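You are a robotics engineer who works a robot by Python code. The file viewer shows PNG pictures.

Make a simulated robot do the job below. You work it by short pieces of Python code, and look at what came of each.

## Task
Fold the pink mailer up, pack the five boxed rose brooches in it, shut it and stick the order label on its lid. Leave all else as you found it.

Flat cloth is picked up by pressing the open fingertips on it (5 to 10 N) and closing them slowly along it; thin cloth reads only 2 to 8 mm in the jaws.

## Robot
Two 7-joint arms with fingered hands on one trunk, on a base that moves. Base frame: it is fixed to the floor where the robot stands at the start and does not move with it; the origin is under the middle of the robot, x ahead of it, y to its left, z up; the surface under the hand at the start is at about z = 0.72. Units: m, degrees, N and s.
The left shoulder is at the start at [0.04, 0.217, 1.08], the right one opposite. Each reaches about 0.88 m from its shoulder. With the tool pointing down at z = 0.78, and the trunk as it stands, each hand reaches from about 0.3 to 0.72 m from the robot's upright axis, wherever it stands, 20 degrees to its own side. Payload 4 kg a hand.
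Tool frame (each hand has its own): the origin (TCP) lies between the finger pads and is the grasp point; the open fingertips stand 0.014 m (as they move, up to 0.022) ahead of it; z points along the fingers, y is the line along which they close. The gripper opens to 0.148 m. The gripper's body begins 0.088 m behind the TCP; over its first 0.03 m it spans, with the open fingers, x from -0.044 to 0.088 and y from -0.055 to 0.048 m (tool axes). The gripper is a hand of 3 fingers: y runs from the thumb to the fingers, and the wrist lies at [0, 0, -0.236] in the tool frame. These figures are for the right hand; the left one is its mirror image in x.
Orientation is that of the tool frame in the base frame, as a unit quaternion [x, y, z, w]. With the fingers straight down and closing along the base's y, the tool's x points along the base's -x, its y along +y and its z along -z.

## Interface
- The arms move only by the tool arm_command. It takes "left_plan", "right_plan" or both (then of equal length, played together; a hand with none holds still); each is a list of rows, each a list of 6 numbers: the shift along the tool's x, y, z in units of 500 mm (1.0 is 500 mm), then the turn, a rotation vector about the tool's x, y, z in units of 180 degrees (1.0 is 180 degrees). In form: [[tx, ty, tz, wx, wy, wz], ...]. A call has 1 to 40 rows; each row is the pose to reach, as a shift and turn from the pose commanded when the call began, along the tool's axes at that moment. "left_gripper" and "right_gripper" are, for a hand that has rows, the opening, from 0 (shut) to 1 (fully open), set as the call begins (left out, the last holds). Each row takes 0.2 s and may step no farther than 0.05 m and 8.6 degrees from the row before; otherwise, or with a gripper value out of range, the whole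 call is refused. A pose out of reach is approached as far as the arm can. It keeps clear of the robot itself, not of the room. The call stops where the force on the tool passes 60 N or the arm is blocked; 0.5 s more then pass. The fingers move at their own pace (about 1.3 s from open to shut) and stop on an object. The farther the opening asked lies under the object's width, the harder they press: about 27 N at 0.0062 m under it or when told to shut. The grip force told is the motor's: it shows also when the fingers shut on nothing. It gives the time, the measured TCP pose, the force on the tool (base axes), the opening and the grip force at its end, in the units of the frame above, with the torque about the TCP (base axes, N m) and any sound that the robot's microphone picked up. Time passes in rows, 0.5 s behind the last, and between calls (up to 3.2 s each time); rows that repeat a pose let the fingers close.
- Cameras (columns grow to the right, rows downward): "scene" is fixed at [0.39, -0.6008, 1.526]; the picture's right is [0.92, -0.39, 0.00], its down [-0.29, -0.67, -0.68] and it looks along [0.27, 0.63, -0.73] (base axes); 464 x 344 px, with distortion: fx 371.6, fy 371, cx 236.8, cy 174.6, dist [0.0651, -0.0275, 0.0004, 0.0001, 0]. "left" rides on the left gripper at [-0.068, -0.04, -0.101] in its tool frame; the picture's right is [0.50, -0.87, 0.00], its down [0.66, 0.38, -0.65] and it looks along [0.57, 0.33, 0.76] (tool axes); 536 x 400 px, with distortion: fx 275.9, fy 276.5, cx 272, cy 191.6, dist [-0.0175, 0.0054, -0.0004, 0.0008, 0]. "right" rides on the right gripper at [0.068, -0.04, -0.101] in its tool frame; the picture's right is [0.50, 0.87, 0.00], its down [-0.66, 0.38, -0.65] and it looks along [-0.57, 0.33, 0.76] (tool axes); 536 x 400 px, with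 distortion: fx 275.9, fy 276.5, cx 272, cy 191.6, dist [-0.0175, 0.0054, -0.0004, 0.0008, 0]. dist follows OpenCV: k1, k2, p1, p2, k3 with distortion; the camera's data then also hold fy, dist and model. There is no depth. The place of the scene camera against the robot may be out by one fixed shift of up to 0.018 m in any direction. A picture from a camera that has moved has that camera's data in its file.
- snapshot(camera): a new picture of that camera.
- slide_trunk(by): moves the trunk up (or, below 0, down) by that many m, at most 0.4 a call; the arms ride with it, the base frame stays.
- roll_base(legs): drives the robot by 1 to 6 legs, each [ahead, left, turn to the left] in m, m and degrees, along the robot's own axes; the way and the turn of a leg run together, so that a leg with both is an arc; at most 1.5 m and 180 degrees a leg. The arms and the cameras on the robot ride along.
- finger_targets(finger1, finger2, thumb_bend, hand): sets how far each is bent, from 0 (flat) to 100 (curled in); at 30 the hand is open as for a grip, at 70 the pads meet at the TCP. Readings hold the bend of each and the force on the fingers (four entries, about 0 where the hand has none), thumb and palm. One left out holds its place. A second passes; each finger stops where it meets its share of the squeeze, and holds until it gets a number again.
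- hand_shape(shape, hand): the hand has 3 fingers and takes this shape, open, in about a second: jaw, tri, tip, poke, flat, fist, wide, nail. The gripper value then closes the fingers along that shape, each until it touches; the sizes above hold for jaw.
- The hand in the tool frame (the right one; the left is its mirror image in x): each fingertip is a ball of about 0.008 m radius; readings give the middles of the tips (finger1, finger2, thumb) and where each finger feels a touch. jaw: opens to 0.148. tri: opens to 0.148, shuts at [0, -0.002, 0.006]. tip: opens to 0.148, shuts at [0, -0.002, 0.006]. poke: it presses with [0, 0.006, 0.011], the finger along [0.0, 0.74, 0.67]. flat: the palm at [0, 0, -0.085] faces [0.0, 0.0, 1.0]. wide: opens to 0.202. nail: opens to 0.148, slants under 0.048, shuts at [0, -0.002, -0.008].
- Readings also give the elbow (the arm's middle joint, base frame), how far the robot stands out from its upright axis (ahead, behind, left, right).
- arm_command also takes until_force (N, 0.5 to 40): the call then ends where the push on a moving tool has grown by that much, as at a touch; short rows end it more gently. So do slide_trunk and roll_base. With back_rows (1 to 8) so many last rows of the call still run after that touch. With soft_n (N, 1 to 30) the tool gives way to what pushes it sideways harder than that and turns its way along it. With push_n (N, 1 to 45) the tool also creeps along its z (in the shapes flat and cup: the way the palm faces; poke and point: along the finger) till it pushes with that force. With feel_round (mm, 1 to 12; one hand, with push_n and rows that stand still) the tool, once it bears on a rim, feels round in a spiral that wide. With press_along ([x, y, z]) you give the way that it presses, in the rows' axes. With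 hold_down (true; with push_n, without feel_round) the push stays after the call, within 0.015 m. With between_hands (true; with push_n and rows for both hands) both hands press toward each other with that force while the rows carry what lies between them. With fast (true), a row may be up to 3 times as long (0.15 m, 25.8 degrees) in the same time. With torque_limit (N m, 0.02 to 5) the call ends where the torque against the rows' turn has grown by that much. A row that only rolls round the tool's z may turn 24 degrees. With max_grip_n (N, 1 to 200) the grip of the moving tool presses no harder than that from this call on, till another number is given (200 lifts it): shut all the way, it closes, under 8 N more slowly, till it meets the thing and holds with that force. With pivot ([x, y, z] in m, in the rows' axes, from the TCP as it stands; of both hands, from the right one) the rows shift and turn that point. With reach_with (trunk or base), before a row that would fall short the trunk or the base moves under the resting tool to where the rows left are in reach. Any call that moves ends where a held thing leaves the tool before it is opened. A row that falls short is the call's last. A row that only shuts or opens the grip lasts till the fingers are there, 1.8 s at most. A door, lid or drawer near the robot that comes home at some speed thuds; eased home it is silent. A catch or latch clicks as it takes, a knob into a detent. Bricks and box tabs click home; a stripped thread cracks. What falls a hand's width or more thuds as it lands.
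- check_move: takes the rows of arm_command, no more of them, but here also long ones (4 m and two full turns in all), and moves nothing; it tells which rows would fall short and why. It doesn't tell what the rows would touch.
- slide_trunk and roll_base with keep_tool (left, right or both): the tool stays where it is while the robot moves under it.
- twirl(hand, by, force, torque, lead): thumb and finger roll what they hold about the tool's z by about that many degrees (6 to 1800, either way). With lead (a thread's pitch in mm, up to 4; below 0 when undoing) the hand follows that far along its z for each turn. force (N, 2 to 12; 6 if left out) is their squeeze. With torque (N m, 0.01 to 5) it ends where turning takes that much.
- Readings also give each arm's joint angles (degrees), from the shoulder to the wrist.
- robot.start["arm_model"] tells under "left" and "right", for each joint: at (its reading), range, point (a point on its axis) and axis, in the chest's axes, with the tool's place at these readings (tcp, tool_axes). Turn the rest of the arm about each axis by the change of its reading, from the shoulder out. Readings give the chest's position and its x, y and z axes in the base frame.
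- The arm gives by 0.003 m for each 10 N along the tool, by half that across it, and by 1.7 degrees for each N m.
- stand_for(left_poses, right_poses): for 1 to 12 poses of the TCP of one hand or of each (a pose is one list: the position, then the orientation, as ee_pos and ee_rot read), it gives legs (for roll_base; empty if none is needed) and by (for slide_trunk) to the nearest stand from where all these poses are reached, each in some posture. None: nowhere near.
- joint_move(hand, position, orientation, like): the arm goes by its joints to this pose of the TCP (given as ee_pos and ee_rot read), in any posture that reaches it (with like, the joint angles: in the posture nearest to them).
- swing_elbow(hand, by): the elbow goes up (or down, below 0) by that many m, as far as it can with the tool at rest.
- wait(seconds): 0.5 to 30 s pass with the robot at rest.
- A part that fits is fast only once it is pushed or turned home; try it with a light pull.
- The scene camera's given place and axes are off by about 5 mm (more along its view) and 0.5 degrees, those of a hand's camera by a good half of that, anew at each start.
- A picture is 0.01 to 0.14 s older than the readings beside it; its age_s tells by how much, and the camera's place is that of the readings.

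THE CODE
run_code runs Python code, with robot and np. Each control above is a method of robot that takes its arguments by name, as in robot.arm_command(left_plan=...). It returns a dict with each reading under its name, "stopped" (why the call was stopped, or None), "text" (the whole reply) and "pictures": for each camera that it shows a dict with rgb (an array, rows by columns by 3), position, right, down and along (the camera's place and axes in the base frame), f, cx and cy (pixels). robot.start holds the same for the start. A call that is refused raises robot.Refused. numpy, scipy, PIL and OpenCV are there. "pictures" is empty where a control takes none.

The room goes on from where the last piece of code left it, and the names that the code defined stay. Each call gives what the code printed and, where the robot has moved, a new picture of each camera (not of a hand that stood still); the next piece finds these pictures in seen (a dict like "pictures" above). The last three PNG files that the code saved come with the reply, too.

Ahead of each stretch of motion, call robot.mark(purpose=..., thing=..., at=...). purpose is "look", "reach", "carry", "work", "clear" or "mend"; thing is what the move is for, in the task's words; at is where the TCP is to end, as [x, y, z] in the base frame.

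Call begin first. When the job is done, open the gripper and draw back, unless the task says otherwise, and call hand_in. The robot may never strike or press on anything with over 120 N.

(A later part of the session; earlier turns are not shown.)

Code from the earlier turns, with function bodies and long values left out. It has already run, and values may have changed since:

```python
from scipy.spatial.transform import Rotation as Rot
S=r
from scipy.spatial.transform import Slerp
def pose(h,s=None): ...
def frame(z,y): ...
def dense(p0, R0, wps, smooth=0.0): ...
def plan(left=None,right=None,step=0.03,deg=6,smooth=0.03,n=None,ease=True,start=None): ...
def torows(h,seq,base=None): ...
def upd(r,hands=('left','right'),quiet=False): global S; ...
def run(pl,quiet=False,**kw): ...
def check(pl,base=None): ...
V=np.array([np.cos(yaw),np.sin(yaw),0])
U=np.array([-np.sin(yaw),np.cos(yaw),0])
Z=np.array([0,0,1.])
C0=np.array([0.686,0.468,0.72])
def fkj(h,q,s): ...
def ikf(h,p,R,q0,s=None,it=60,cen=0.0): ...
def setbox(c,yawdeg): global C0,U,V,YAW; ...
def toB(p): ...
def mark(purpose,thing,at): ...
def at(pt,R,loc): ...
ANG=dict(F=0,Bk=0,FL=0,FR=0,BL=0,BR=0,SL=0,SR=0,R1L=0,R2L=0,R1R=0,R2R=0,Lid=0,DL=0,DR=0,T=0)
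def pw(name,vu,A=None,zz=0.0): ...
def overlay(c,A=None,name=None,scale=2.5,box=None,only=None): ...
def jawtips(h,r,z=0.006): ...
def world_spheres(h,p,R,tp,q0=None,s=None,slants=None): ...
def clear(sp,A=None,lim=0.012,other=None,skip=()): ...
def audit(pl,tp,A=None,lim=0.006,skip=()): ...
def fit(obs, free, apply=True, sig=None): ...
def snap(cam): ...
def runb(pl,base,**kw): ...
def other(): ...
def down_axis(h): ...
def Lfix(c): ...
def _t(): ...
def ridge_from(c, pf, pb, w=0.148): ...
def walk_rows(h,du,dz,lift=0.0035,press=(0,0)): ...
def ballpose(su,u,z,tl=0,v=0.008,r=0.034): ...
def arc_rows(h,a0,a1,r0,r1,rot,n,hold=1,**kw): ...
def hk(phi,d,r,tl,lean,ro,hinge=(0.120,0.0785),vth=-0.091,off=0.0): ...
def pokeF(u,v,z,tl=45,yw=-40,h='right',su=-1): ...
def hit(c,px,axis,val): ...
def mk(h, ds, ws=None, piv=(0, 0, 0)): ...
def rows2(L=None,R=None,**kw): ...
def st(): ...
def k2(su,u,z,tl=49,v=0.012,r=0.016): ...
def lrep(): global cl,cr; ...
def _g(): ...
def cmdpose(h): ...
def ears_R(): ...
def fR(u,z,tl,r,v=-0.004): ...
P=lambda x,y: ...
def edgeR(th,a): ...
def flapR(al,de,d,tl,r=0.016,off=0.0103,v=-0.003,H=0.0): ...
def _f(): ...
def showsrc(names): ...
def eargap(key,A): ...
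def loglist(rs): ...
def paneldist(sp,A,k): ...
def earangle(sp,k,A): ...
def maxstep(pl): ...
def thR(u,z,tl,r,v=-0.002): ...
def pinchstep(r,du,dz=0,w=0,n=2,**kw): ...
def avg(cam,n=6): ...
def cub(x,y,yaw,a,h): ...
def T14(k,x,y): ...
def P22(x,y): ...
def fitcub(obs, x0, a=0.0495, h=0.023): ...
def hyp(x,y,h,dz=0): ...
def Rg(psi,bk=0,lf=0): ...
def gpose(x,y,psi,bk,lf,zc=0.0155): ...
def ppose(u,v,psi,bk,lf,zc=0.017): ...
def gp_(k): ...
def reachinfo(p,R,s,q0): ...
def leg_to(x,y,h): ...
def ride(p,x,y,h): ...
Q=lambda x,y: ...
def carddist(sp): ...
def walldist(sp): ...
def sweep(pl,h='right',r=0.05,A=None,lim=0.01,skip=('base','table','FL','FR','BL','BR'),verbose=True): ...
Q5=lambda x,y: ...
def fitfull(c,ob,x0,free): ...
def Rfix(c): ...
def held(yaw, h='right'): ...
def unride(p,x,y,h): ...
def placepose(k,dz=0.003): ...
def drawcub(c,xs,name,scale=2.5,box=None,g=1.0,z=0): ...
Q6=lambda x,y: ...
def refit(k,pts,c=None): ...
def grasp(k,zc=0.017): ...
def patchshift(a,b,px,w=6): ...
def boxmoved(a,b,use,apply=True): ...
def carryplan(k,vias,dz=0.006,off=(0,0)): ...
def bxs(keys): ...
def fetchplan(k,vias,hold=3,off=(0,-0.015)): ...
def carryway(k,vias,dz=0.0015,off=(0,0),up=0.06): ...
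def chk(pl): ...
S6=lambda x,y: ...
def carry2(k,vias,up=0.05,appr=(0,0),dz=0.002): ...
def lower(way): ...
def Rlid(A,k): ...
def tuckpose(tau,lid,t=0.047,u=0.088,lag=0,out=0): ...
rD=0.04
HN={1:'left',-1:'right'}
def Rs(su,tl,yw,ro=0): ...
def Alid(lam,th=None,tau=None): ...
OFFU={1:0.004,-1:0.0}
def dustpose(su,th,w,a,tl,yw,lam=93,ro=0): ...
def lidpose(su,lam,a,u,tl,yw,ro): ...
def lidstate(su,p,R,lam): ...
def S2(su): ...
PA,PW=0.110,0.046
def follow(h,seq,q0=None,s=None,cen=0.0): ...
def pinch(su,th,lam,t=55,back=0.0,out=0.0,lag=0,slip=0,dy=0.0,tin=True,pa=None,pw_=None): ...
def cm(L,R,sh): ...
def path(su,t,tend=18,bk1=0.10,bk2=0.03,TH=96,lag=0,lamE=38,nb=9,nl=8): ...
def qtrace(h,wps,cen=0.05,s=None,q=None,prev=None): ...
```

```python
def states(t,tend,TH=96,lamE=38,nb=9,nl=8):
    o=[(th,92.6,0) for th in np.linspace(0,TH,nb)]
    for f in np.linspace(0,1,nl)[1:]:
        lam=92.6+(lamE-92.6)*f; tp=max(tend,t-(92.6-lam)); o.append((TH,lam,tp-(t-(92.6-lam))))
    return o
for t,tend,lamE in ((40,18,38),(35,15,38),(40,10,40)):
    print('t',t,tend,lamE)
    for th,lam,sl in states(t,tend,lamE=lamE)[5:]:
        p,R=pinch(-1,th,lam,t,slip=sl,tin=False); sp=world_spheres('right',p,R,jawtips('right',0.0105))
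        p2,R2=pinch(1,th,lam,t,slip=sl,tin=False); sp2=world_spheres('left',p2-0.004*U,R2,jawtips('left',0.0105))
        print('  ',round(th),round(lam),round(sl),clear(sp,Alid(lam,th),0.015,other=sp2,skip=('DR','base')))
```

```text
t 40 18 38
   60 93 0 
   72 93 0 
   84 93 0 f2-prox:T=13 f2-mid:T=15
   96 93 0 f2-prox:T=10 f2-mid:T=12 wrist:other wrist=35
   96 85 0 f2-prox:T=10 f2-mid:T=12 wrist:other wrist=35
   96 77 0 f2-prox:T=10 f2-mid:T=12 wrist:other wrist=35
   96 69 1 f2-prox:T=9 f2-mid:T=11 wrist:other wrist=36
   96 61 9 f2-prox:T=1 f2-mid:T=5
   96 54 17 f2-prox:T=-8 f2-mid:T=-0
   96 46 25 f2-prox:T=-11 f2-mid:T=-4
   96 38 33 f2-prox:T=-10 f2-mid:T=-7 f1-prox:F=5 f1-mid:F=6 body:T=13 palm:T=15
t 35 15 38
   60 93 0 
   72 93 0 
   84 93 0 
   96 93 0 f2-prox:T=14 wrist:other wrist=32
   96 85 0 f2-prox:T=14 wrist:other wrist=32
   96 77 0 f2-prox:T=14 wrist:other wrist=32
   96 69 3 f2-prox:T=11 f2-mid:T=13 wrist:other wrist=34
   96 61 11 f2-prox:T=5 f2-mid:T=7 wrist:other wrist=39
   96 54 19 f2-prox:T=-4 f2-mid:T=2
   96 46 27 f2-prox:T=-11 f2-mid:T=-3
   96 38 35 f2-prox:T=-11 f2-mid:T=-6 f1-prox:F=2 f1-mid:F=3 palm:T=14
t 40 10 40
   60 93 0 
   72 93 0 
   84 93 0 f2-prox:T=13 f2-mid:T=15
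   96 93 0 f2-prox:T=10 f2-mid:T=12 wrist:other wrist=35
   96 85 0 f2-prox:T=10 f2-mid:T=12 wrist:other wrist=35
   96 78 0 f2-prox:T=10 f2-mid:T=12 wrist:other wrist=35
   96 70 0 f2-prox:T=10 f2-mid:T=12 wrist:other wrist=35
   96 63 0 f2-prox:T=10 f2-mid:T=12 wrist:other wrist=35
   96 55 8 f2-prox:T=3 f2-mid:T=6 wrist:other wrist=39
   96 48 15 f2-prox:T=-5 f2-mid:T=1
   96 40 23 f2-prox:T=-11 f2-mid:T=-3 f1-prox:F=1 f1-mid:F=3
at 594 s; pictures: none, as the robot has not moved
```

```python
def minclear(sp,A,ks=('T','F','SR','R1R','R2R','FR','Lid')):
    return {k:paneldist(sp,A,k)[0] for k in ks}
res=[]
for lam in (42,45,48):
  for pa,pw_ in ((0.110,0.046),(0.105,0.05),(0.095,0.05),(0.118,0.04)):
    for lag in (0,10):
      for TH in (93,96):
        best=None
        for te in range(36,70,3):
            p,R=pinch(-1,TH,lam,te,lag=lag,tin=False,pa=pa,pw_=pw_)
            d=minclear(world_spheres('right',p,R,jawtips('right',0.0105)),Alid(lam,TH)); d2=minclear(world_spheres('right',p,R,jawtips('right',0.018)),Alid(lam,TH))
            m=min(d.values()); m2=min(d2.values())
            if best is None or m+m2>best[0]+best[1]: best=(m,m2,te,min(d2,key=d2.get))
        print(lam,pa,pw_,'lag',lag,'TH',TH,'shut %.0f open %.0f'%(best[0]*1000,best[1]*1000),'te',best[2],'down',best[2]-(90-lam),best[3])
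```

```text
42 0.11 0.046 lag 0 TH 93 shut -3 open -6 te 54 down 6 T
42 0.11 0.046 lag 0 TH 96 shut -3 open -7 te 51 down 3 F
42 0.11 0.046 lag 10 TH 93 shut -4 open -8 te 57 down 9 F
42 0.11 0.046 lag 10 TH 96 shut -3 open -8 te 54 down 6 F
42 0.105 0.05 lag 0 TH 93 shut -4 open -7 te 57 down 9 F
42 0.105 0.05 lag 0 TH 96 shut -3 open -7 te 57 down 9 F
42 0.105 0.05 lag 10 TH 93 shut -5 open -7 te 63 down 15 T
42 0.105 0.05 lag 10 TH 96 shut -6 open -8 te 63 down 15 T
42 0.095 0.05 lag 0 TH 93 shut -4 open -8 te 63 down 15 F
42 0.095 0.05 lag 0 TH 96 shut -5 open -6 te 63 down 15 F
42 0.095 0.05 lag 10 TH 93 shut -4 open -8 te 66 down 18 F
42 0.095 0.05 lag 10 TH 96 shut -6 open -7 te 66 down 18 F
42 0.118 0.04 lag 0 TH 93 shut -2 open -6 te 42 down -6 T
42 0.118 0.04 lag 0 TH 96 shut -1 open -7 te 42 down -6 T
42 0.118 0.04 lag 10 TH 93 shut -3 open -7 te 45 down -3 F
42 0.118 0.04 lag 10 TH 96 shut -2 open -6 te 45 down -3 F
45 0.11 0.046 lag 0 TH 93 shut 2 open -2 te 48 down 3 F
45 0.11 0.046 lag 0 TH 96 shut 2 open -1 te 48 down 3 T
45 0.11 0.046 lag 10 TH 93 shut 2 open -3 te 51 down 6 F
45 0.11 0.046 lag 10 TH 96 shut 2 open -2 te 51 down 6 F
45 0.105 0.05 lag 0 TH 93 shut 2 open -3 te 54 down 9 F
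45 0.105 0.05 lag 0 TH 96 shut 2 open -1 te 54 down 9 F
45 0.105 0.05 lag 10 TH 93 shut 1 open -5 te 57 down 12 F
45 0.105 0.05 lag 10 TH 96 shut 1 open -4 te 57 down 12 F
45 0.095 0.05 lag 0 TH 93 shut 1 open -3 te 60 down 15 F
45 0.095 0.05 lag 0 TH 96 shut 0 open -2 te 60 down 15 T
45 0.095 0.05 lag 10 TH 93 shut -0 open -4 te 63 down 18 F
45 0.095 0.05 lag 10 TH 96 shut -1 open -3 te 63 down 18 F
45 0.118 0.04 lag 0 TH 93 shut 2 open -3 te 39 down -6 T
45 0.118 0.04 lag 0 TH 96 shut 1 open -2 te 36 down -9 F
45 0.118 0.04 lag 10 TH 93 shut 2 open -3 te 42 down -3 T
45 0.118 0.04 lag 10 TH 96 shut 1 open -2 te 39 down -6 F
48 0.11 0.046 lag 0 TH 93 shut 7 open 2 te 45 down 3 T
48 0.11 0.046 lag 0 TH 96 shut 6 open 3 te 42 down 0 F
48 0.11 0.046 lag 10 TH 93 shut 6 open 3 te 48 down 6 T
48 0.11 0.046 lag 10 TH 96 shut 6 open 1 te 45 down 3 F
48 0.105 0.05 lag 0 TH 93 shut 6 open 3 te 51 down 9 F
48 0.105 0.05 lag 0 TH 96 shut 5 open 2 te 51 down 9 T
48 0.105 0.05 lag 10 TH 93 shut 6 open 1 te 54 down 12 F
48 0.105 0.05 lag 10 TH 96 shut 5 open 2 te 54 down 12 T
48 0.095 0.05 lag 0 TH 93 shut 5 open 3 te 57 down 15 F
48 0.095 0.05 lag 0 TH 96 shut 6 open 2 te 54 down 12 F
48 0.095 0.05 lag 10 TH 93 shut 4 open 1 te 60 down 18 F
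48 0.095 0.05 lag 10 TH 96 shut 5 open 1 te 57 down 15 F
48 0.118 0.04 lag 0 TH 93 shut 4 open -1 te 36 down -6 T
48 0.118 0.04 lag 0 TH 96 shut 4 open -2 te 36 down -6 T
48 0.118 0.04 lag 10 TH 93 shut 6 open 2 te 36 down -6 T
48 0.118 0.04 lag 10 TH 96 shut 6 open 1 te 36 down -6 T
at 594 s; pictures: none, as the robot has not moved
```

```python
PA,PW=0.106,0.048; TT=51; TH=96; LAG=5; LAM0=92.6; LAME=46
def pp(su,th,lam,back=0.0,out=0.0,dy=0.0,dz=0.0):
    p,R=pinch(su,th,lam,TT,back=back,out=out,lag=LAG*th/TH,dy=dy,tin=False); return (p+dz*Z,R)
def twist(su,bk1): return [pp(su,th,LAM0,back=bk1*th/TH,dz=0.001*min(1,th/12)) for th in np.linspace(0,TH,17)[1:]]
def lower(su,bk1,bk2): return [pp(su,TH,LAM0+(LAME-LAM0)*f,back=bk1+bk2*f,dz=0.001*(1-f)) for f in np.linspace(0,1,9)[1:]]
def wayin(su):
    h=HN[su]; p0,R0=pose(h); p1,R1=pp(su,0,LAM0,out=0.05,dy=-0.004); sl=Slerp([0,1],Rot.concatenate([R0,R1]))
    return [(p0+su*0.04*U+0.018*V+0.025*Z,sl(0.25)),(p1+0.012*V+su*0.012*U+0.008*Z,sl(0.7)),(p1,R1),pp(su,0,LAM0,dy=-0.004)]
for bk1,bk2 in ((0.08,0.03),(0.09,0.03),(0.10,0.03)):
    W={su:wayin(su)+twist(su,bk1)[1::2]+lower(su,bk1,bk2)+[pp(su,TH,LAME,back=bk1+bk2,out=0.035)] for su in (1,-1)}
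    print(bk1,bk2,cm(W[1],W[-1],np.zeros(3))[:300].replace('\n',' / '))
plI=plan(left=wayin(1),right=wayin(-1),step=0.03,deg=6.2,smooth=0.02); print(len(plI['left']),maxstep(plI))
audit(plI,{h:jawtips(h,rD) for h in ('left','right')},lim=0.012);
for th,lam in [(x,LAM0) for x in (48,72,84,96)]+[(TH,x) for x in (70,55,46)]:
    p,R=pp(-1,th,lam); p2,R2=pp(1,th,lam)
    print(th,lam,clear(world_spheres('right',p,R,jawtips('right',0.0105)),Alid(lam,th),0.015,other=world_spheres('left',p2-0.004*U,R2,jawtips('left',0.0105)),skip=('DR','base')))
```

```text
0.08 0.03 every row is in reach / left fingertips at the last pose, as now bent (base frame): [[0.637, 0.644, 0.81], [0.645, 0.645, 0.879], [0.64, 0.704, 0.843]] / right fingertips at the last pose, as now bent (base frame): [[0.639, 0.471, 0.81], [0.648, 0.471, 0.879], [0.644, 0.411, 0.843]]
0.09 0.03 every row is in reach / left fingertips at the last pose, as now bent (base frame): [[0.647, 0.644, 0.811], [0.655, 0.645, 0.879], [0.65, 0.704, 0.843]] / right fingertips at the last pose, as now bent (base frame): [[0.649, 0.471, 0.81], [0.658, 0.471, 0.879], [0.654, 0.411, 0.843]]
0.1 0.03 every row is in reach / left fingertips at the last pose, as now bent (base frame): [[0.657, 0.644, 0.811], [0.665, 0.645, 0.879], [0.66, 0.705, 0.843]] / right fingertips at the last pose, as now bent (base frame): [[0.659, 0.472, 0.81], [0.668, 0.471, 0.879], [0.664, 0.411, 0.843]]
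13 {'left': (np.float64(0.0248), np.float64(7.95)), 'right': (np.float64(0.0239), np.float64(7.95))}
audit 13 rows:
  0 l: f1-tip:DL=10 f1-mid:DL=11 | r: f1-tip:DR=10 f1-mid:DR=10
  4 l: f1-tip:DL=7 | r: f1-tip:DR=6
48 92.6 
72 92.6 f2-prox:T=11 f2-mid:T=13
84 92.6 f2-prox:T=8 f2-mid:T=12
96 92.6 f2-prox:T=5 f2-mid:T=9
96 70 f2-prox:T=5 f2-mid:T=9
96 55 f2-prox:T=5 f2-mid:T=9
96 46 f1-prox:F=3 f2-prox:T=5 f1-mid:F=6 f2-mid:T=9
at 594 s; pictures: scene
```

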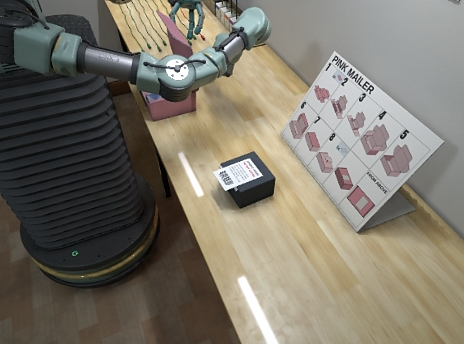

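```python
def wayin(su):
    h=HN[su]; p0,R0=pose(h); p1,R1=pp(su,0,LAM0,out=0.048,dy=-0.004); sl=Slerp([0,1],Rot.concatenate([R0,R1]))
    return [(p0+su*0.05*U+0.016*V+0.035*Z,sl(0.25)),(p1+0.012*V+su*0.02*U+0.012*Z,sl(0.68)),(p1,R1),pp(su,0,LAM0,dy=-0.004)]
plI=plan(left=wayin(1),right=wayin(-1),step=0.028,deg=6.0,smooth=0.02); print(len(plI['left']),maxstep(plI))
audit(plI,{h:jawtips(h,rD) for h in ('left','right')},lim=0.016); check(plI)
for su in (1,-1):
    sweep(plI,HN[su],rD,verbose=False)
print([toB(p+R.apply(jawtips('right',rD))).round(3).tolist() for p,R in plI['right'][-1:]])
```

```text
13 {'left': (np.float64(0.0242), np.float64(7.96)), 'right': (np.float64(0.0234), np.float64(7.95))}
audit 13 rows:
  0 l: f1-tip:DL=10 f1-mid:DL=11 f1-tip:Lid=15 | r: f1-tip:DR=9 f1-mid:DR=11 f1-tip:Lid=16
  1 l: f1-tip:DL=13 | r: f1-tip:DR=13
  4 l: f1-tip:DL=14 | r: f1-tip:DR=14
every row is in reach
left fingertips at the last pose, as now bent (base frame): [[0.651, 0.746, 0.882], [0.654, 0.692, 0.926], [0.712, 0.72, 0.901]]
right fingertips at the last pose, as now bent (base frame): [[0.657, 0.37, 0.883], [0.658, 0.424, 0.926], [0.717, 0.398, 0.901]]
{'card': (0.475, 'f2-tip', 0), 'wall': (0.238, 'wrist', 0), 'disp': (0.544, 'f2-tip', 0)} q end [43.0, 25.0, -10.0, 102.0, 150.0, -158.0, -63.0]
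{'card': (0.171, 'wrist', 0), 'wall': (0.229, 'wrist', 0), 'disp': (0.078, 'elbow', 12)} q end [47.0, 34.0, -22.0, 101.0, 137.0, -132.0, -83.0]
[[[-0.186, 0.063, 0.161], [-0.132, 0.065, 0.204], [-0.159, 0.124, 0.18]]]
at 594 s; pictures: scene
```

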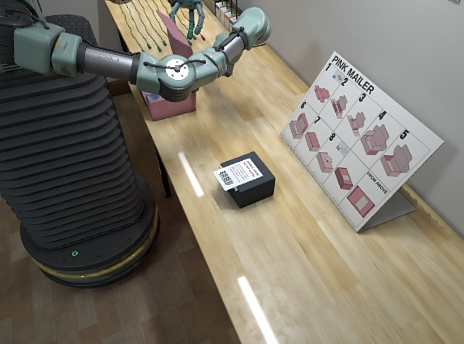

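```python
mark('mend','the pink mailer\'s dust flaps',plI['right'][-1][0])
r=run(plI); st()
cl=Lfix(snap('left')); cr=Rfix(snap('right'))
overlay(cl,None,'l.png',only=['Bk','Lid','T','DL','DR','SL','F'])
overlay(cr,None,'r.png',only=['Bk','Lid','T','DL','DR','SR','F']);
```

```text
t 597.7 stopped: None {}
  left pos [0.6717, 0.7239, 0.9079] F [-0.4, -0.3, 0.2] M [-0.03, -0.02, -0.04] w 0.0628 gf 0.0 ff [0.0, 0.0, 0.0, 0.0, 0.0, 0.0] q [45.3, 33.2, -19.4, 102.3, 138.3, -135.0, -79.9]
  right pos [0.6765, 0.3929, 0.9062] F [1.3, 0.1, 0.1] M [-0.05, 0.0, 0.0] w 0.0629 gf 0.0 ff [0.1, 0.1, 0.1, 0.0, 0.0, 0.0] q [46.5, 34.4, -21.9, 101.5, 137.4, -132.2, -82.3]
   | left joints allow a turn about the tool's z of: [110.0, -320.0]
   | right joints allow a turn about the tool's z of: [320.0, -110.0]
t 597.7 None []
l F [-0.3 -0.4  0.2] ff [0.0, 0.0, 0.0, 0.0, 0.0, 0.0] tips [[0.1894, 0.0641, 0.1606], [0.1368, 0.065, 0.2038], [0.1632, 0.1248, 0.1785]] touch []
r F [0.1 1.3 0.1] ff [0.1, 0.1, 0.1, 0.0, 0.0, 0.0] tips [[-0.1874, 0.0626, 0.1587], [-0.1328, 0.0642, 0.2025], [-0.1598, 0.1247, 0.1786]] touch []
at 598 s; pictures: scene, right, left, l.png, r.png
```

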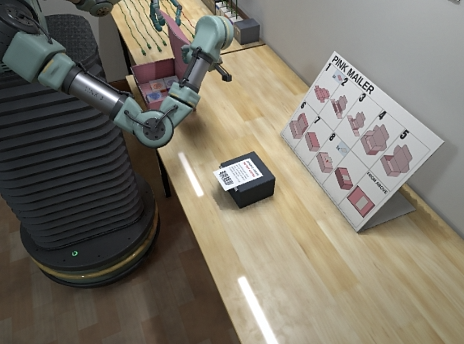

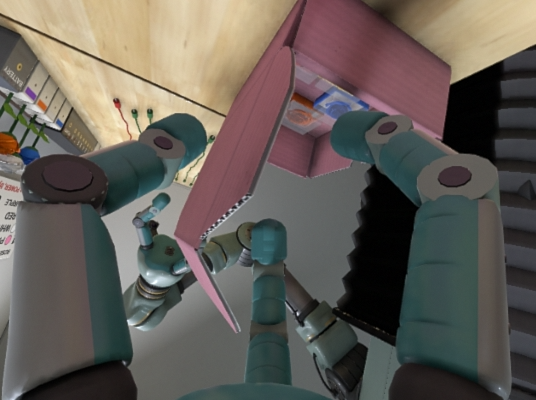

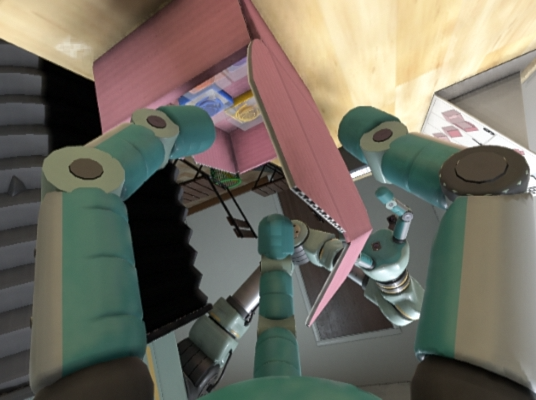

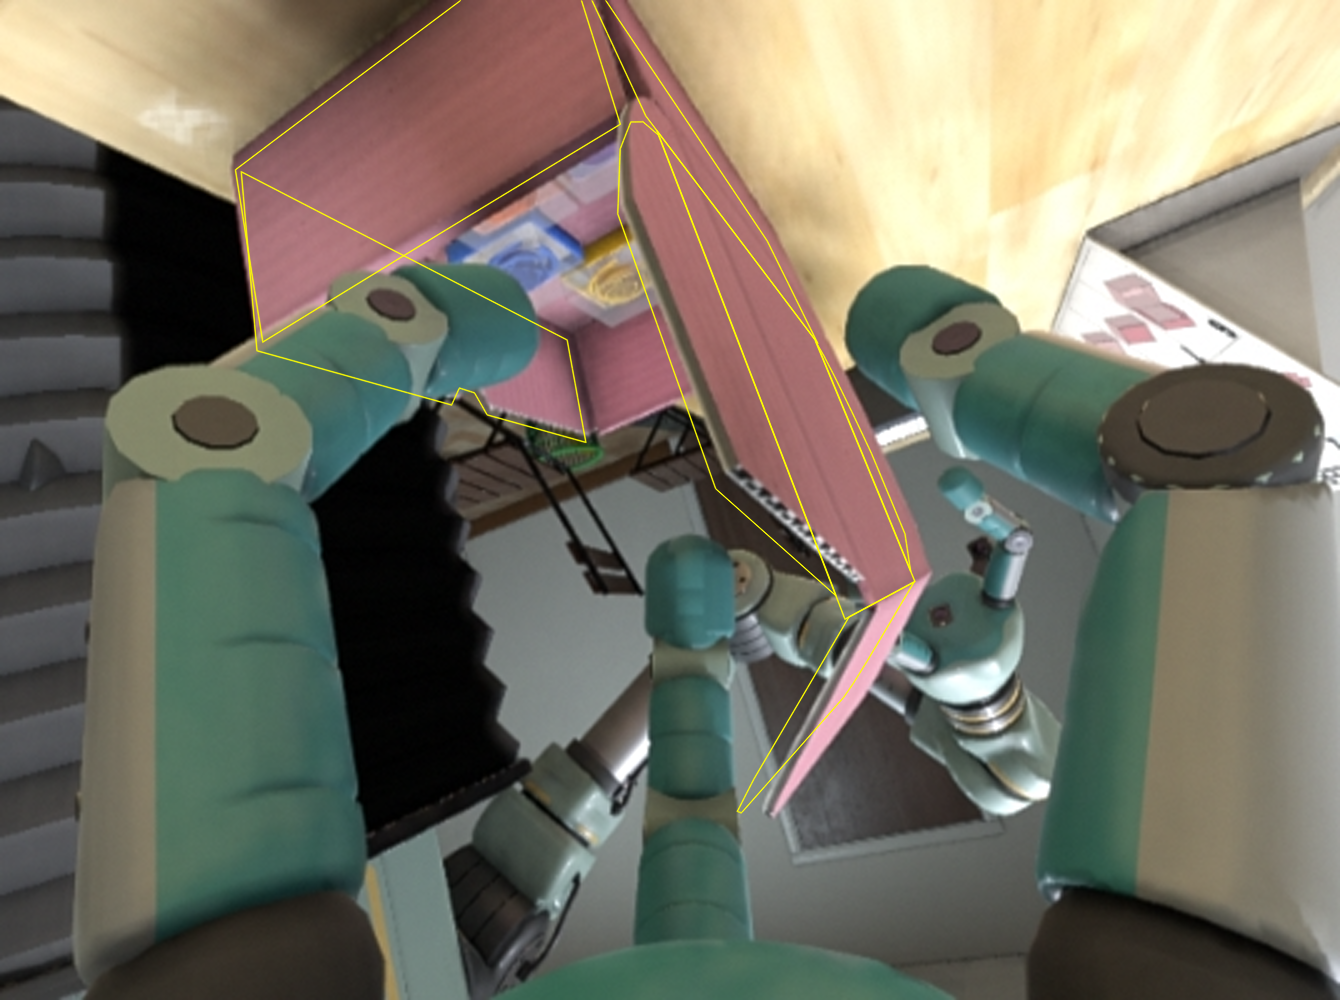

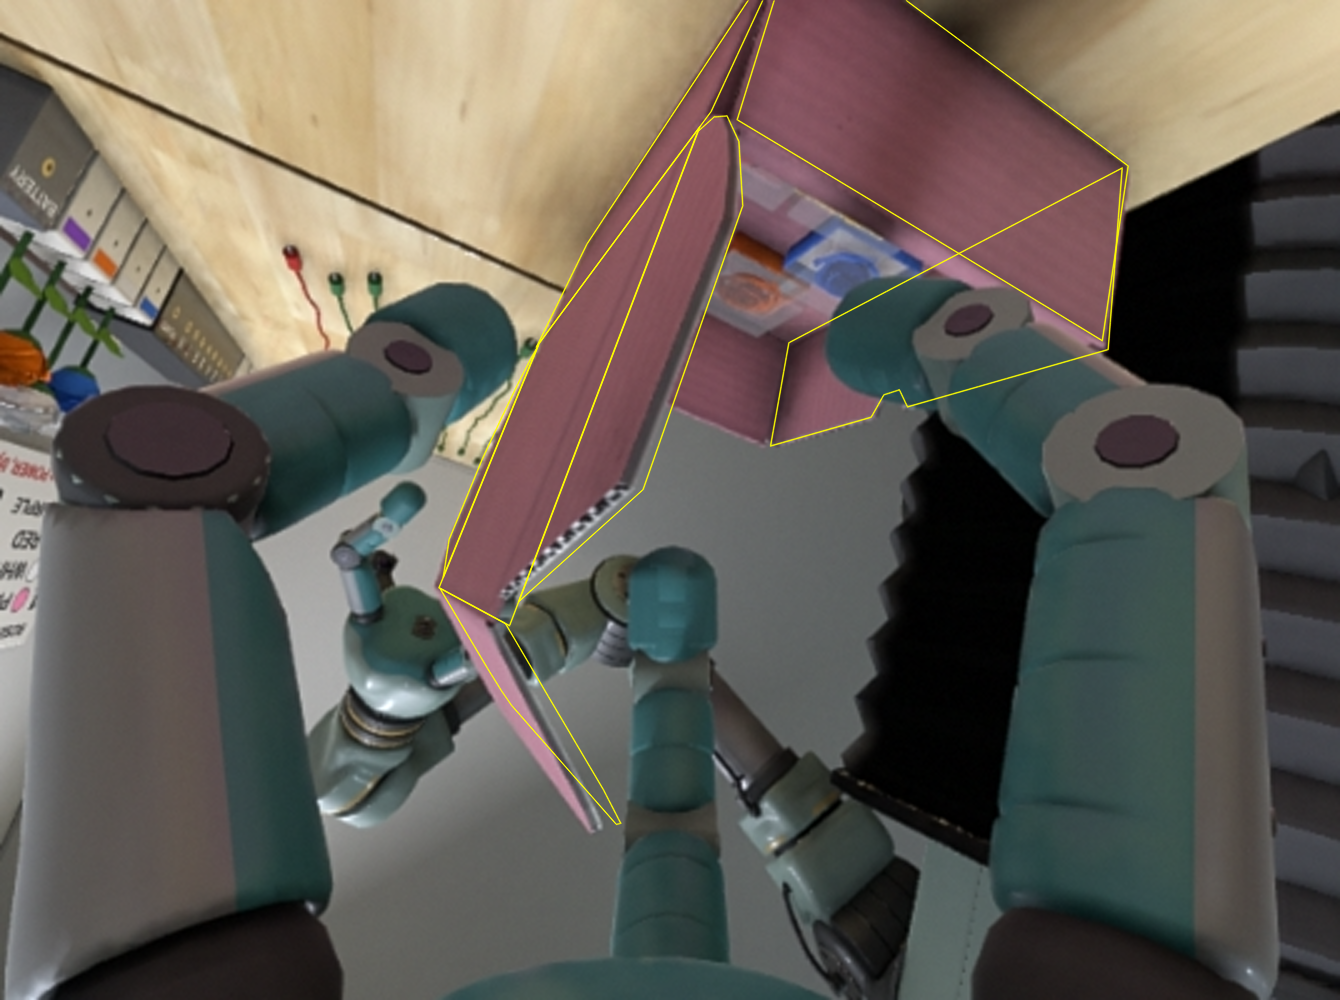

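```python
def Lf2(c): return dict(c,position=np.array(c['position'])-0.004*U)
cl2=Lf2(cl)
obs=[(cl2,P(724,472),'DL',(0.273,0.176)),(cl2,P(620,195),'DL',(0.217,0.176)),(cl2,P(930,574),'Lid',(0.302,-0.111),-0.0018),(cl2,P(236,160),'base',(-0.0775,0.1215),-0.0018),(cl2,P(765,815),'T',[(0.371,0.086),(0.371,-0.086)]),
     (cr,P(634,484),'DR',(0.273,-0.176)),(cr,P(741,205),'DR',(0.217,-0.176)),(cr,P(436,586),'Lid',(0.302,0.111),-0.0018),(cr,P(1129,160),'base',(-0.0775,-0.1215),-0.0018),(cr,P(771,445),'F',(-0.152,0.1185)),(cl2,P(590,432),'F',(-0.152,-0.1185)),(cr,P(603,828),'T',[(0.371,0.086),(0.371,-0.086)])]
fit(obs,['x','y','yaw','Lid','DL','DR','T'])
overlay(cl2,None,'l.png',only=['Bk','Lid','T','DL','DR','SL','F'])
overlay(cr,None,'r.png',only=['Bk','Lid','T','DL','DR','SR','F']);
```

```text
fit [0.5926 0.5541] 1.59 {'Lid': 2.8, 'DL': -1.4, 'DR': 4.0, 'T': 49.9} res [ 0.9  2.5  0.4  0.3 -1.1  1.2 -3.1  0.2  2.1  0.3  1.4 -1.  -0.3 -2.5
 -0.6  0.4 -2.9 -0.4 -0.3 -0.5  3.  -2. ]
at 598 s; pictures: l.png, r.png
```

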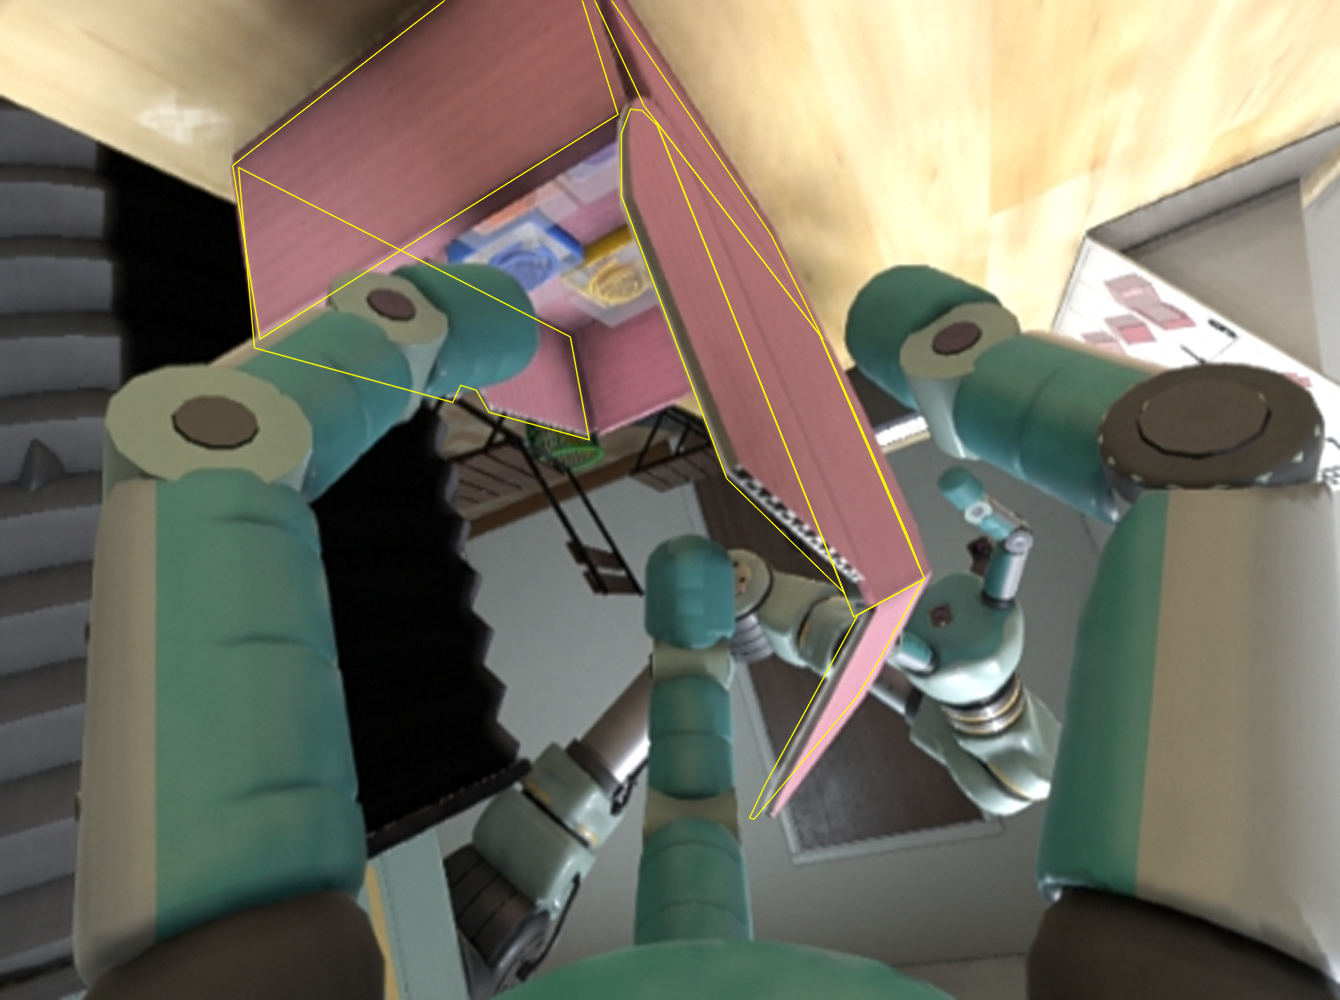

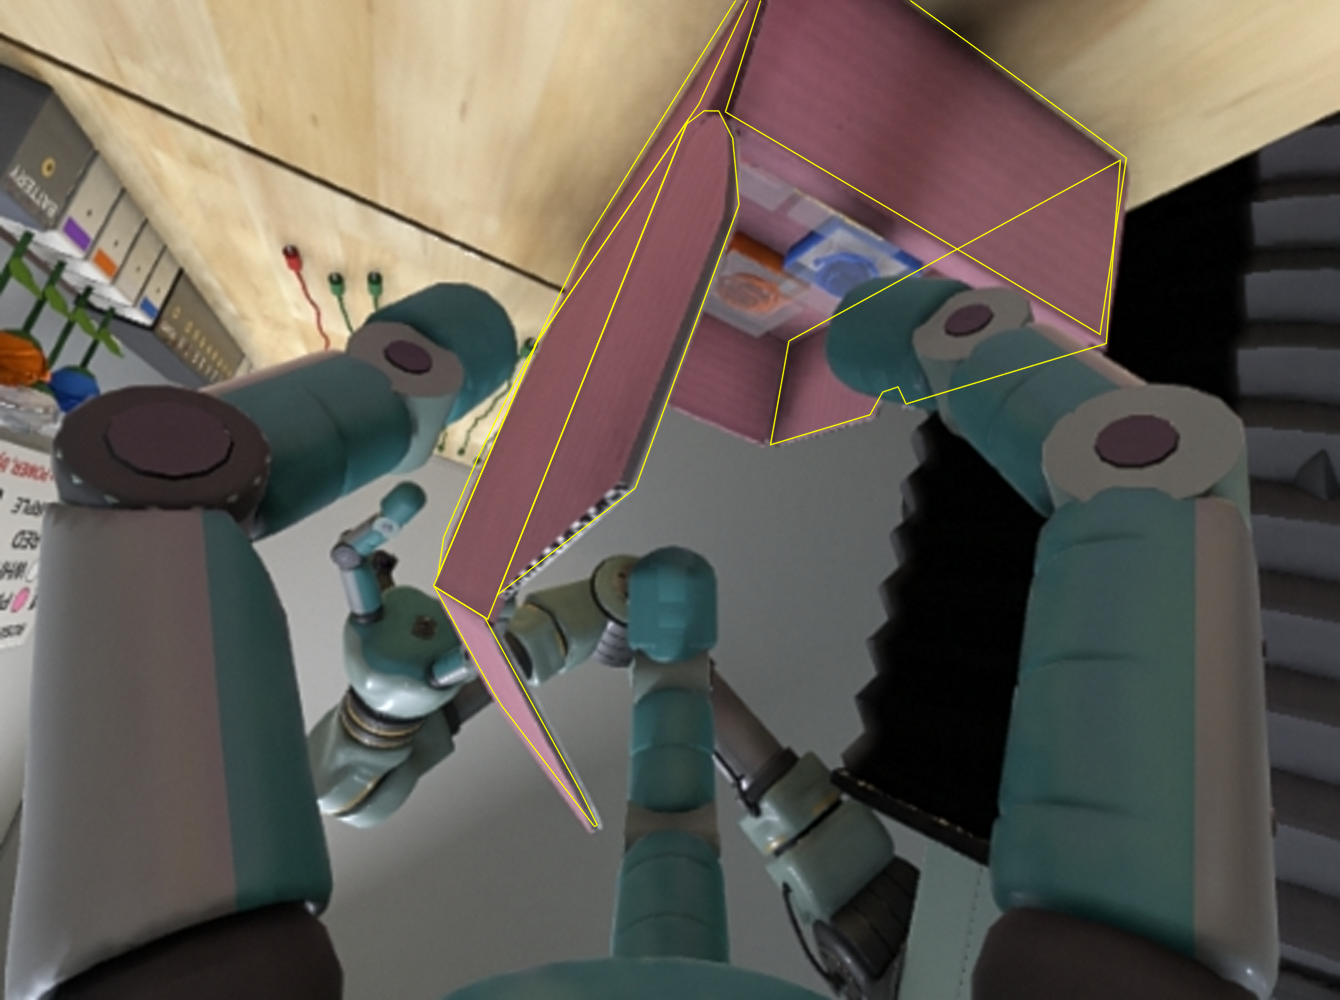

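```python
setbox((0.592,0.5545),1.25); ANG.update(DL=0,DR=0,T=50,Lid=2.8); LAM0=93.2
plC=plan(left=[pp(1,0,LAM0)],right=[pp(-1,0,LAM0)],n=2); plC={h:v+[v[-1]]*3 for h,v in plC.items()}
print(maxstep(plC))
mark('reach','the pink mailer\'s dust flaps',plC['right'][-1][0])
r=run(plC,left_gripper=0.0,right_gripper=0.0,max_grip_n=25); st()
cl=Lf2(Lfix(snap('left'))); cr=Rfix(snap('right'))
overlay(cl,None,'l.png',only=['Bk','Lid','T','DL','DR','SL','F'])
overlay(cr,None,'r.png',only=['Bk','Lid','T','DL','DR','SR','F']);
```

```text
{'left': (np.float64(0.0031), np.float64(0.47)), 'right': (np.float64(0.0044), np.float64(0.42))}
t 599.3 stopped: None {}
  left pos [0.678, 0.7225, 0.9068] F [0.3, -0.1, -0.1] M [0.0, -0.03, 0.0] w 0.0125 gf 0.1 ff [0.1, 0.0, 0.0, 0.0, 0.2, 0.0] q [46.2, 32.7, -19.9, 100.7, 138.1, -135.3, -79.7]
  right pos [0.6858, 0.3941, 0.9091] F [0.1, 0.7, 0.1] M [0.02, 0.01, -0.02] w 0.026 gf 0.1 ff [0.1, 0.0, 0.0, 0.0, 0.1, 0.0] q [47.8, 33.1, -21.9, 98.6, 138.5, -134.3, -82.3]
   | left_mean force: [-0.1, 0.01, 0.15]
   | right_mean force: [-0.01, 0.0, -0.31]
   | left joints allow a turn about the tool's z of: [110.0, -320.0]
   | right joints allow a turn about the tool's z of: [320.0, -110.0]
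t 599.3 None []
l F [-0.1  0.3 -0.1] ff [0.1, 0.0, 0.0, 0.0, 0.2, 0.0] tips [[0.1761, 0.0789, 0.1693], [0.1504, 0.0827, 0.1892], [0.1619, 0.1015, 0.1796]] touch []
r F [0.7 0.1 0.1] ff [0.1, 0.0, 0.0, 0.0, 0.1, 0.0] tips [[-0.1735, 0.0788, 0.1719], [-0.1439, 0.0802, 0.1942], [-0.1583, 0.1098, 0.1816]] touch []
at 600 s; pictures: scene, right, left, l.png, r.png
```

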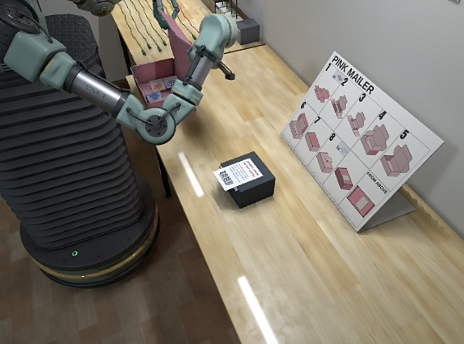

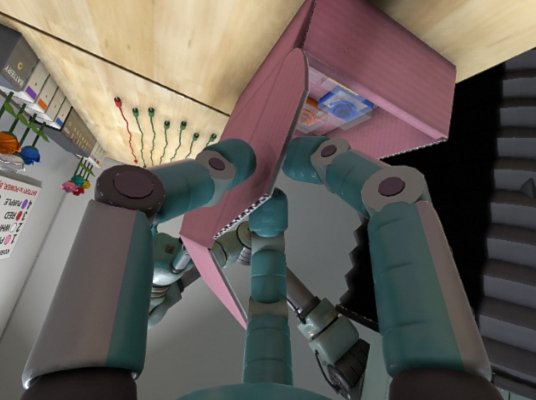

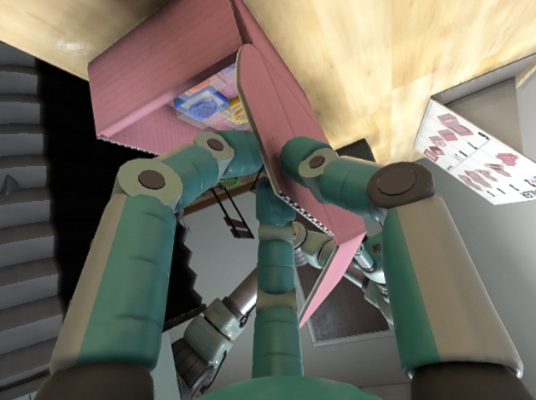

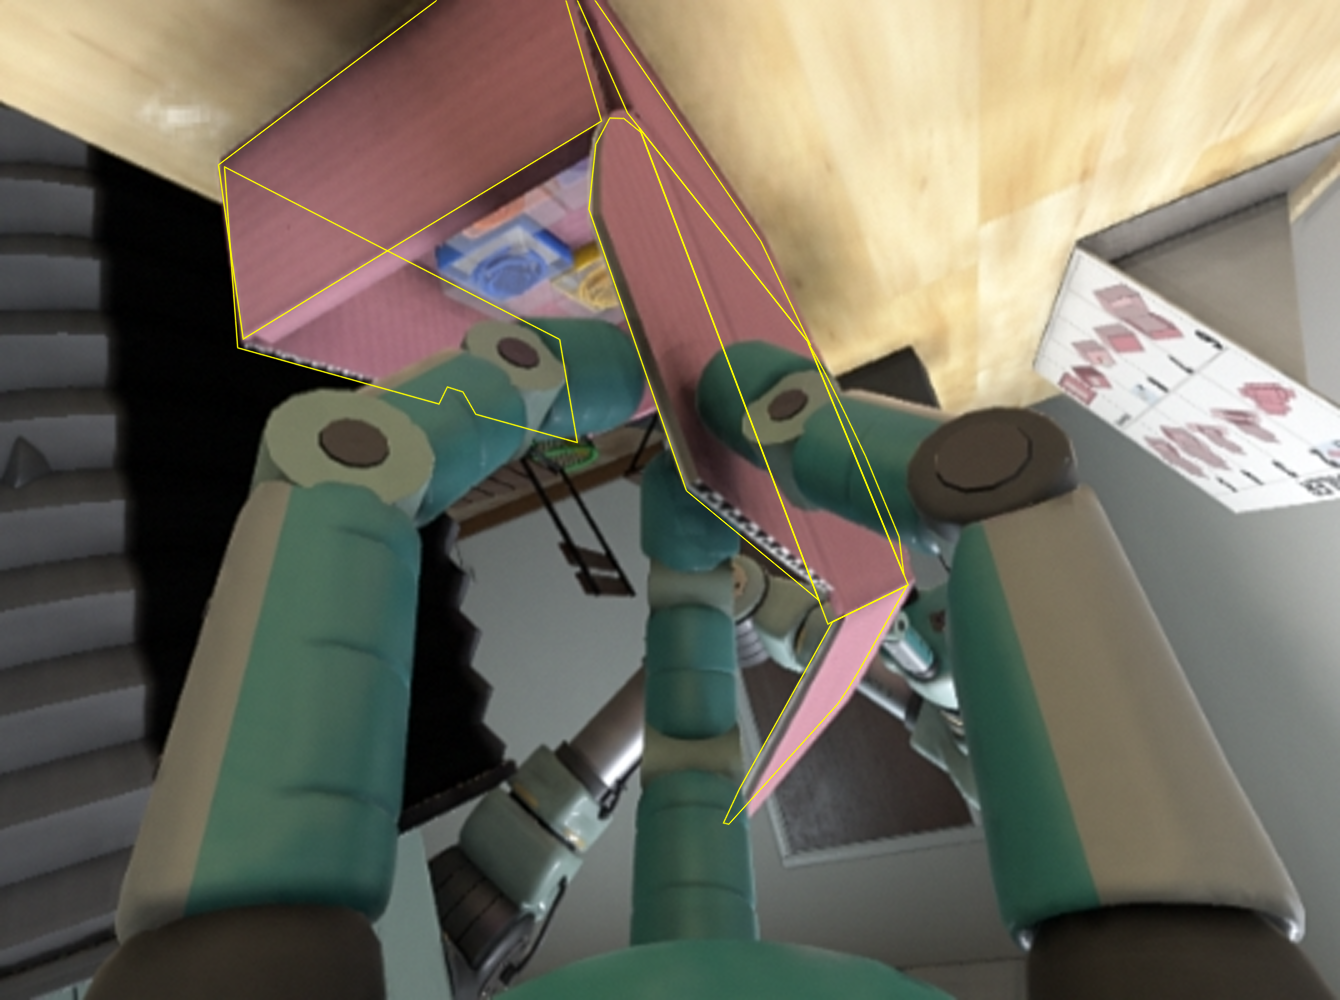

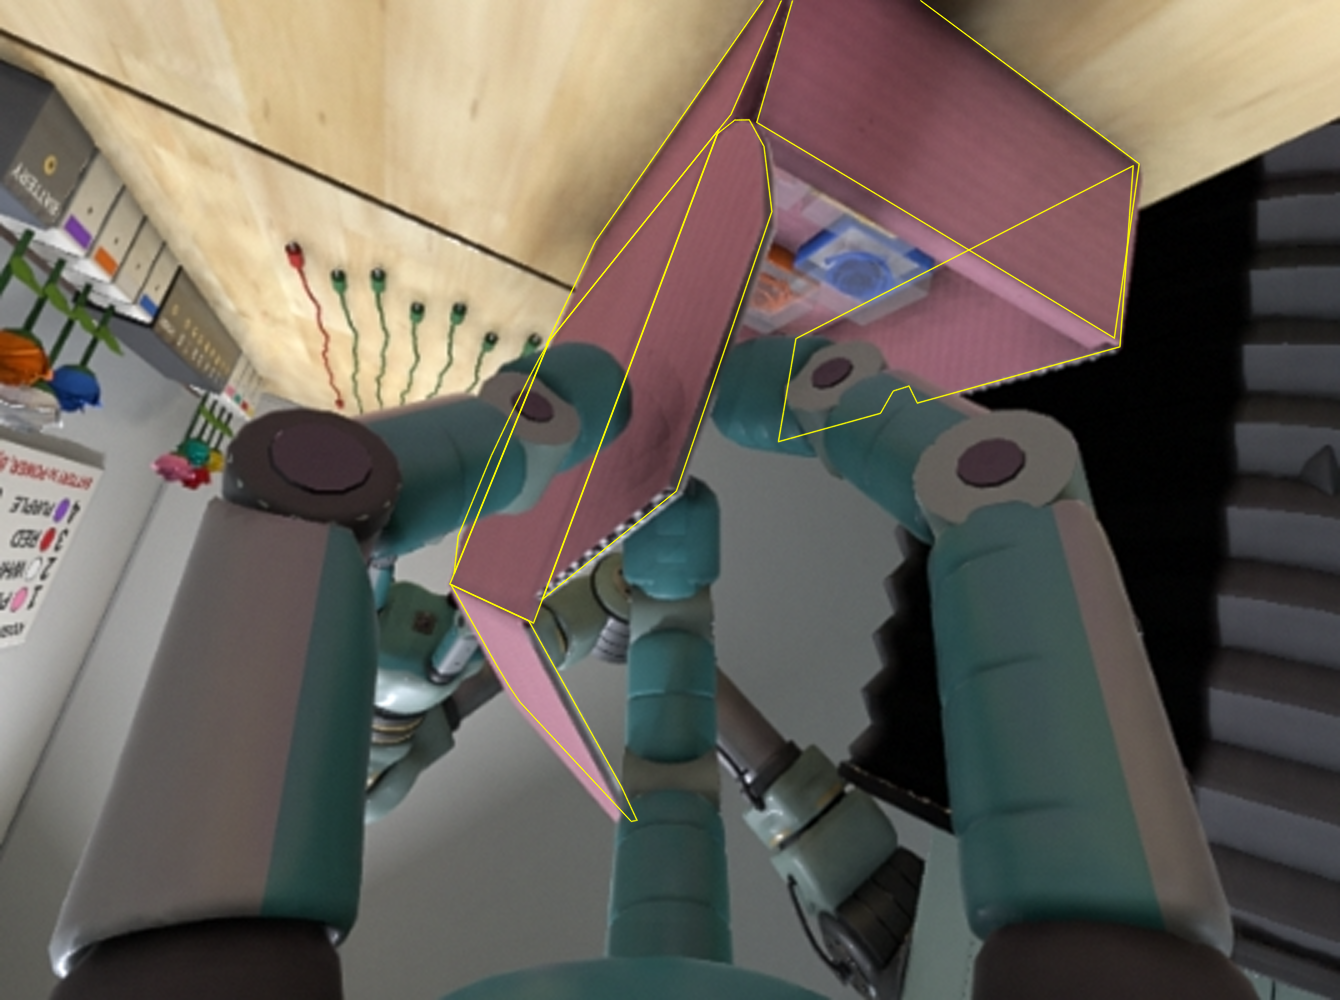

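```python
r=upd(robot.arm_command(left_plan=[[0]*6],right_plan=[[0]*6],left_gripper=0.0,right_gripper=0.0,max_grip_n=25)); st()
print(S['left_fingertips'],S['right_fingertips'])
```

```text
t 600.7 stopped: None {}
  left pos [0.678, 0.722, 0.9066] F [-0.8, -2.5, 0.5] M [0.0, 0.02, -0.02] w 0.0049 gf 25.2 ff [0.0, 0.0, 0.1, 0.0, 22.3, 0.1] q [46.2, 32.7, -19.9, 100.8, 138.1, -135.3, -79.7]
  right pos [0.6857, 0.3946, 0.9089] F [0.2, 2.6, -0.6] M [0.01, 0.03, 0.01] w 0.0029 gf 25.1 ff [0.0, 0.0, 0.1, 0.0, 23.1, 0.0] q [47.8, 33.0, -22.0, 98.6, 138.5, -134.2, -82.3]
   | left_mean force: [-0.26, -0.64, 0.06]
   | left_touch: [-, -, [-0.0005, -0.004, 0.0046]]
   | right_mean force: [-0.05, 0.57, -0.15]
   | right_touch: [-, -, [0.0003, -0.004, 0.0051]]
   | left joints allow a turn about the tool's z of: [110.0, -320.0]
   | right joints allow a turn about the tool's z of: [320.0, -110.0]
t 600.7 None []
l F [-2.5 -0.9  0.5] ff [0.0, 0.0, 0.1, 0.0, 22.3, 0.1] tips [[0.1659, 0.085, 0.1788], [0.1581, 0.0854, 0.1856], [0.1624, 0.0989, 0.1798]] touch [None, None, [0.1631, 0.0934, 0.1805]]
r F [ 2.6  0.3 -0.6] ff [0.0, 0.0, 0.1, 0.0, 23.1, 0.0] tips [[-0.1619, 0.0859, 0.1809], [-0.1542, 0.0858, 0.187], [-0.158, 0.0987, 0.1826]] touch [None, None, [-0.1589, 0.094, 0.1825]]
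[[-0.0041, 0.0043, 0.0045], [0.0063, 0.0043, 0.0041], [-0.0003, -0.0095, 0.0053]] [[0.0039, 0.004, 0.0048], [-0.0059, 0.0044, 0.0049], [-0.0006, -0.0087, 0.0054]]
at 601 s; pictures: scene, right
```

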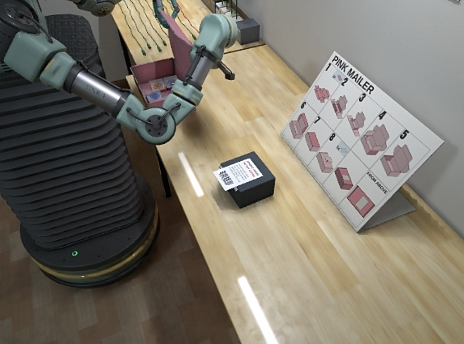

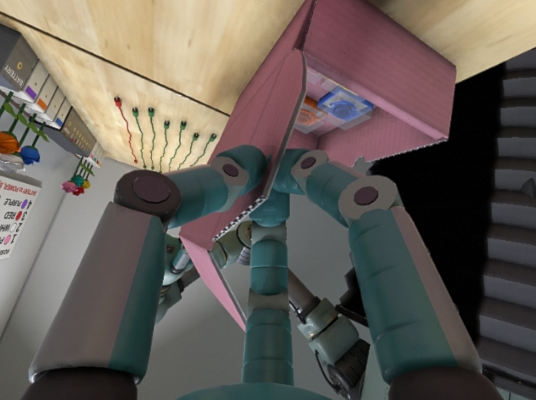

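```python
BK1,BK2=0.09,0.03
ths=np.r_[3,7,12,18,24,30,36,42,48,54,60,66,72,78,84,89,93,96.0]
TW={HN[su]:[pp(su,th,LAM0,back=BK1*th/TH,dz=0.001*min(1,th/12)) for th in ths] for su in (1,-1)}
print(maxstep(TW)); check(TW)
BASE={h:plC[h][-1] for h in plC}
mark('work','the pink mailer\'s dust flaps',TW['right'][-1][0])
r=runb({h:v[:8] for h,v in TW.items()},BASE); st(); BASE={h:v[7] for h,v in TW.items()}
for h in TW: print(h,'err',(pose(h)[0]-BASE[h][0]).round(4),np.degrees((pose(h)[1]*BASE[h][1].inv()).as_rotvec()).round(1))
C_pin=(C0[:2].copy(),YAW)
def shifted(back):
    class X:
        def __enter__(s): setbox(C_pin[0]+back*V[:2],C_pin[1])
        def __exit__(s,*a): setbox(*C_pin)
    return X()
cl=Lf2(Lfix(snap('left'))); cr=Rfix(snap('right'))
with shifted(BK1*ths[7]/TH):
    overlay(cl,Alid(LAM0,ths[7]),'l.png',only=['Bk','Lid','T','DL','DR','SL','F'])
    overlay(cr,Alid(LAM0,ths[7]),'r.png',only=['Bk','Lid','T','DL','DR','SR','F'])
```

```text
{'left': (np.float64(0.0072), np.float64(5.69)), 'right': (np.float64(0.0072), np.float64(5.69))}
every row is in reach
left fingertips at the last pose, as now bent (base frame): [[0.719, 0.663, 0.906], [0.727, 0.663, 0.912], [0.722, 0.676, 0.908]]
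right fingertips at the last pose, as now bent (base frame): [[0.723, 0.457, 0.906], [0.731, 0.457, 0.912], [0.727, 0.444, 0.908]]
t 603.0 stopped: None {}
  left pos [0.683, 0.7097, 0.9107] F [-0.5, 3.8, -1.4] M [0.03, 0.04, 0.04] w 0.0049 gf 25.4 ff [0.0, 0.1, 0.0, 0.0, 24.2, 0.0] q [40.7, 32.8, -20.5, 123.7, 108.9, -125.8, -40.5]
  right pos [0.6918, 0.4073, 0.9118] F [-0.5, -3.4, -0.2] M [-0.04, 0.05, 0.03] w 0.0029 gf 24.9 ff [0.0, 0.0, 0.0, 0.0, 25.2, 0.0] q [41.6, 33.7, -21.4, 121.7, 109.0, -122.8, -44.5]
   | left_touch: [-, -, [0.0, -0.0038, 0.0049]]
   | right_touch: [-, -, [0.0001, -0.0051, 0.0053]]
   | left joints allow a turn about the tool's z of: [150.0, -220.0]
   | right joints allow a turn about the tool's z of: [220.0, -140.0]
t 603.0 None []
l F [ 3.8 -0.4 -1.4] ff [0.0, 0.1, 0.0, 0.0, 24.2, 0.0] tips [[0.1506, 0.0899, 0.1825], [0.1447, 0.0959, 0.1894], [0.1569, 0.1034, 0.1839]] touch [None, None, [0.1533, 0.099, 0.1846]]
r F [-3.4 -0.6 -0.2] ff [0.0, 0.0, 0.0, 0.0, 25.2, 0.0] tips [[-0.1486, 0.0925, 0.1832], [-0.1414, 0.0983, 0.1896], [-0.1519, 0.1055, 0.1855]] touch [None, None, [-0.1501, 0.1023, 0.1853]]
left err [-0.0003  0.0003 -0.0002] [ 0.2 -0.1  0.3]
right err [ 0.0019 -0.0004  0.0009] [ 0.3 -0.1  0.1]
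at 603 s; pictures: scene, right, left, l.png, r.png
```

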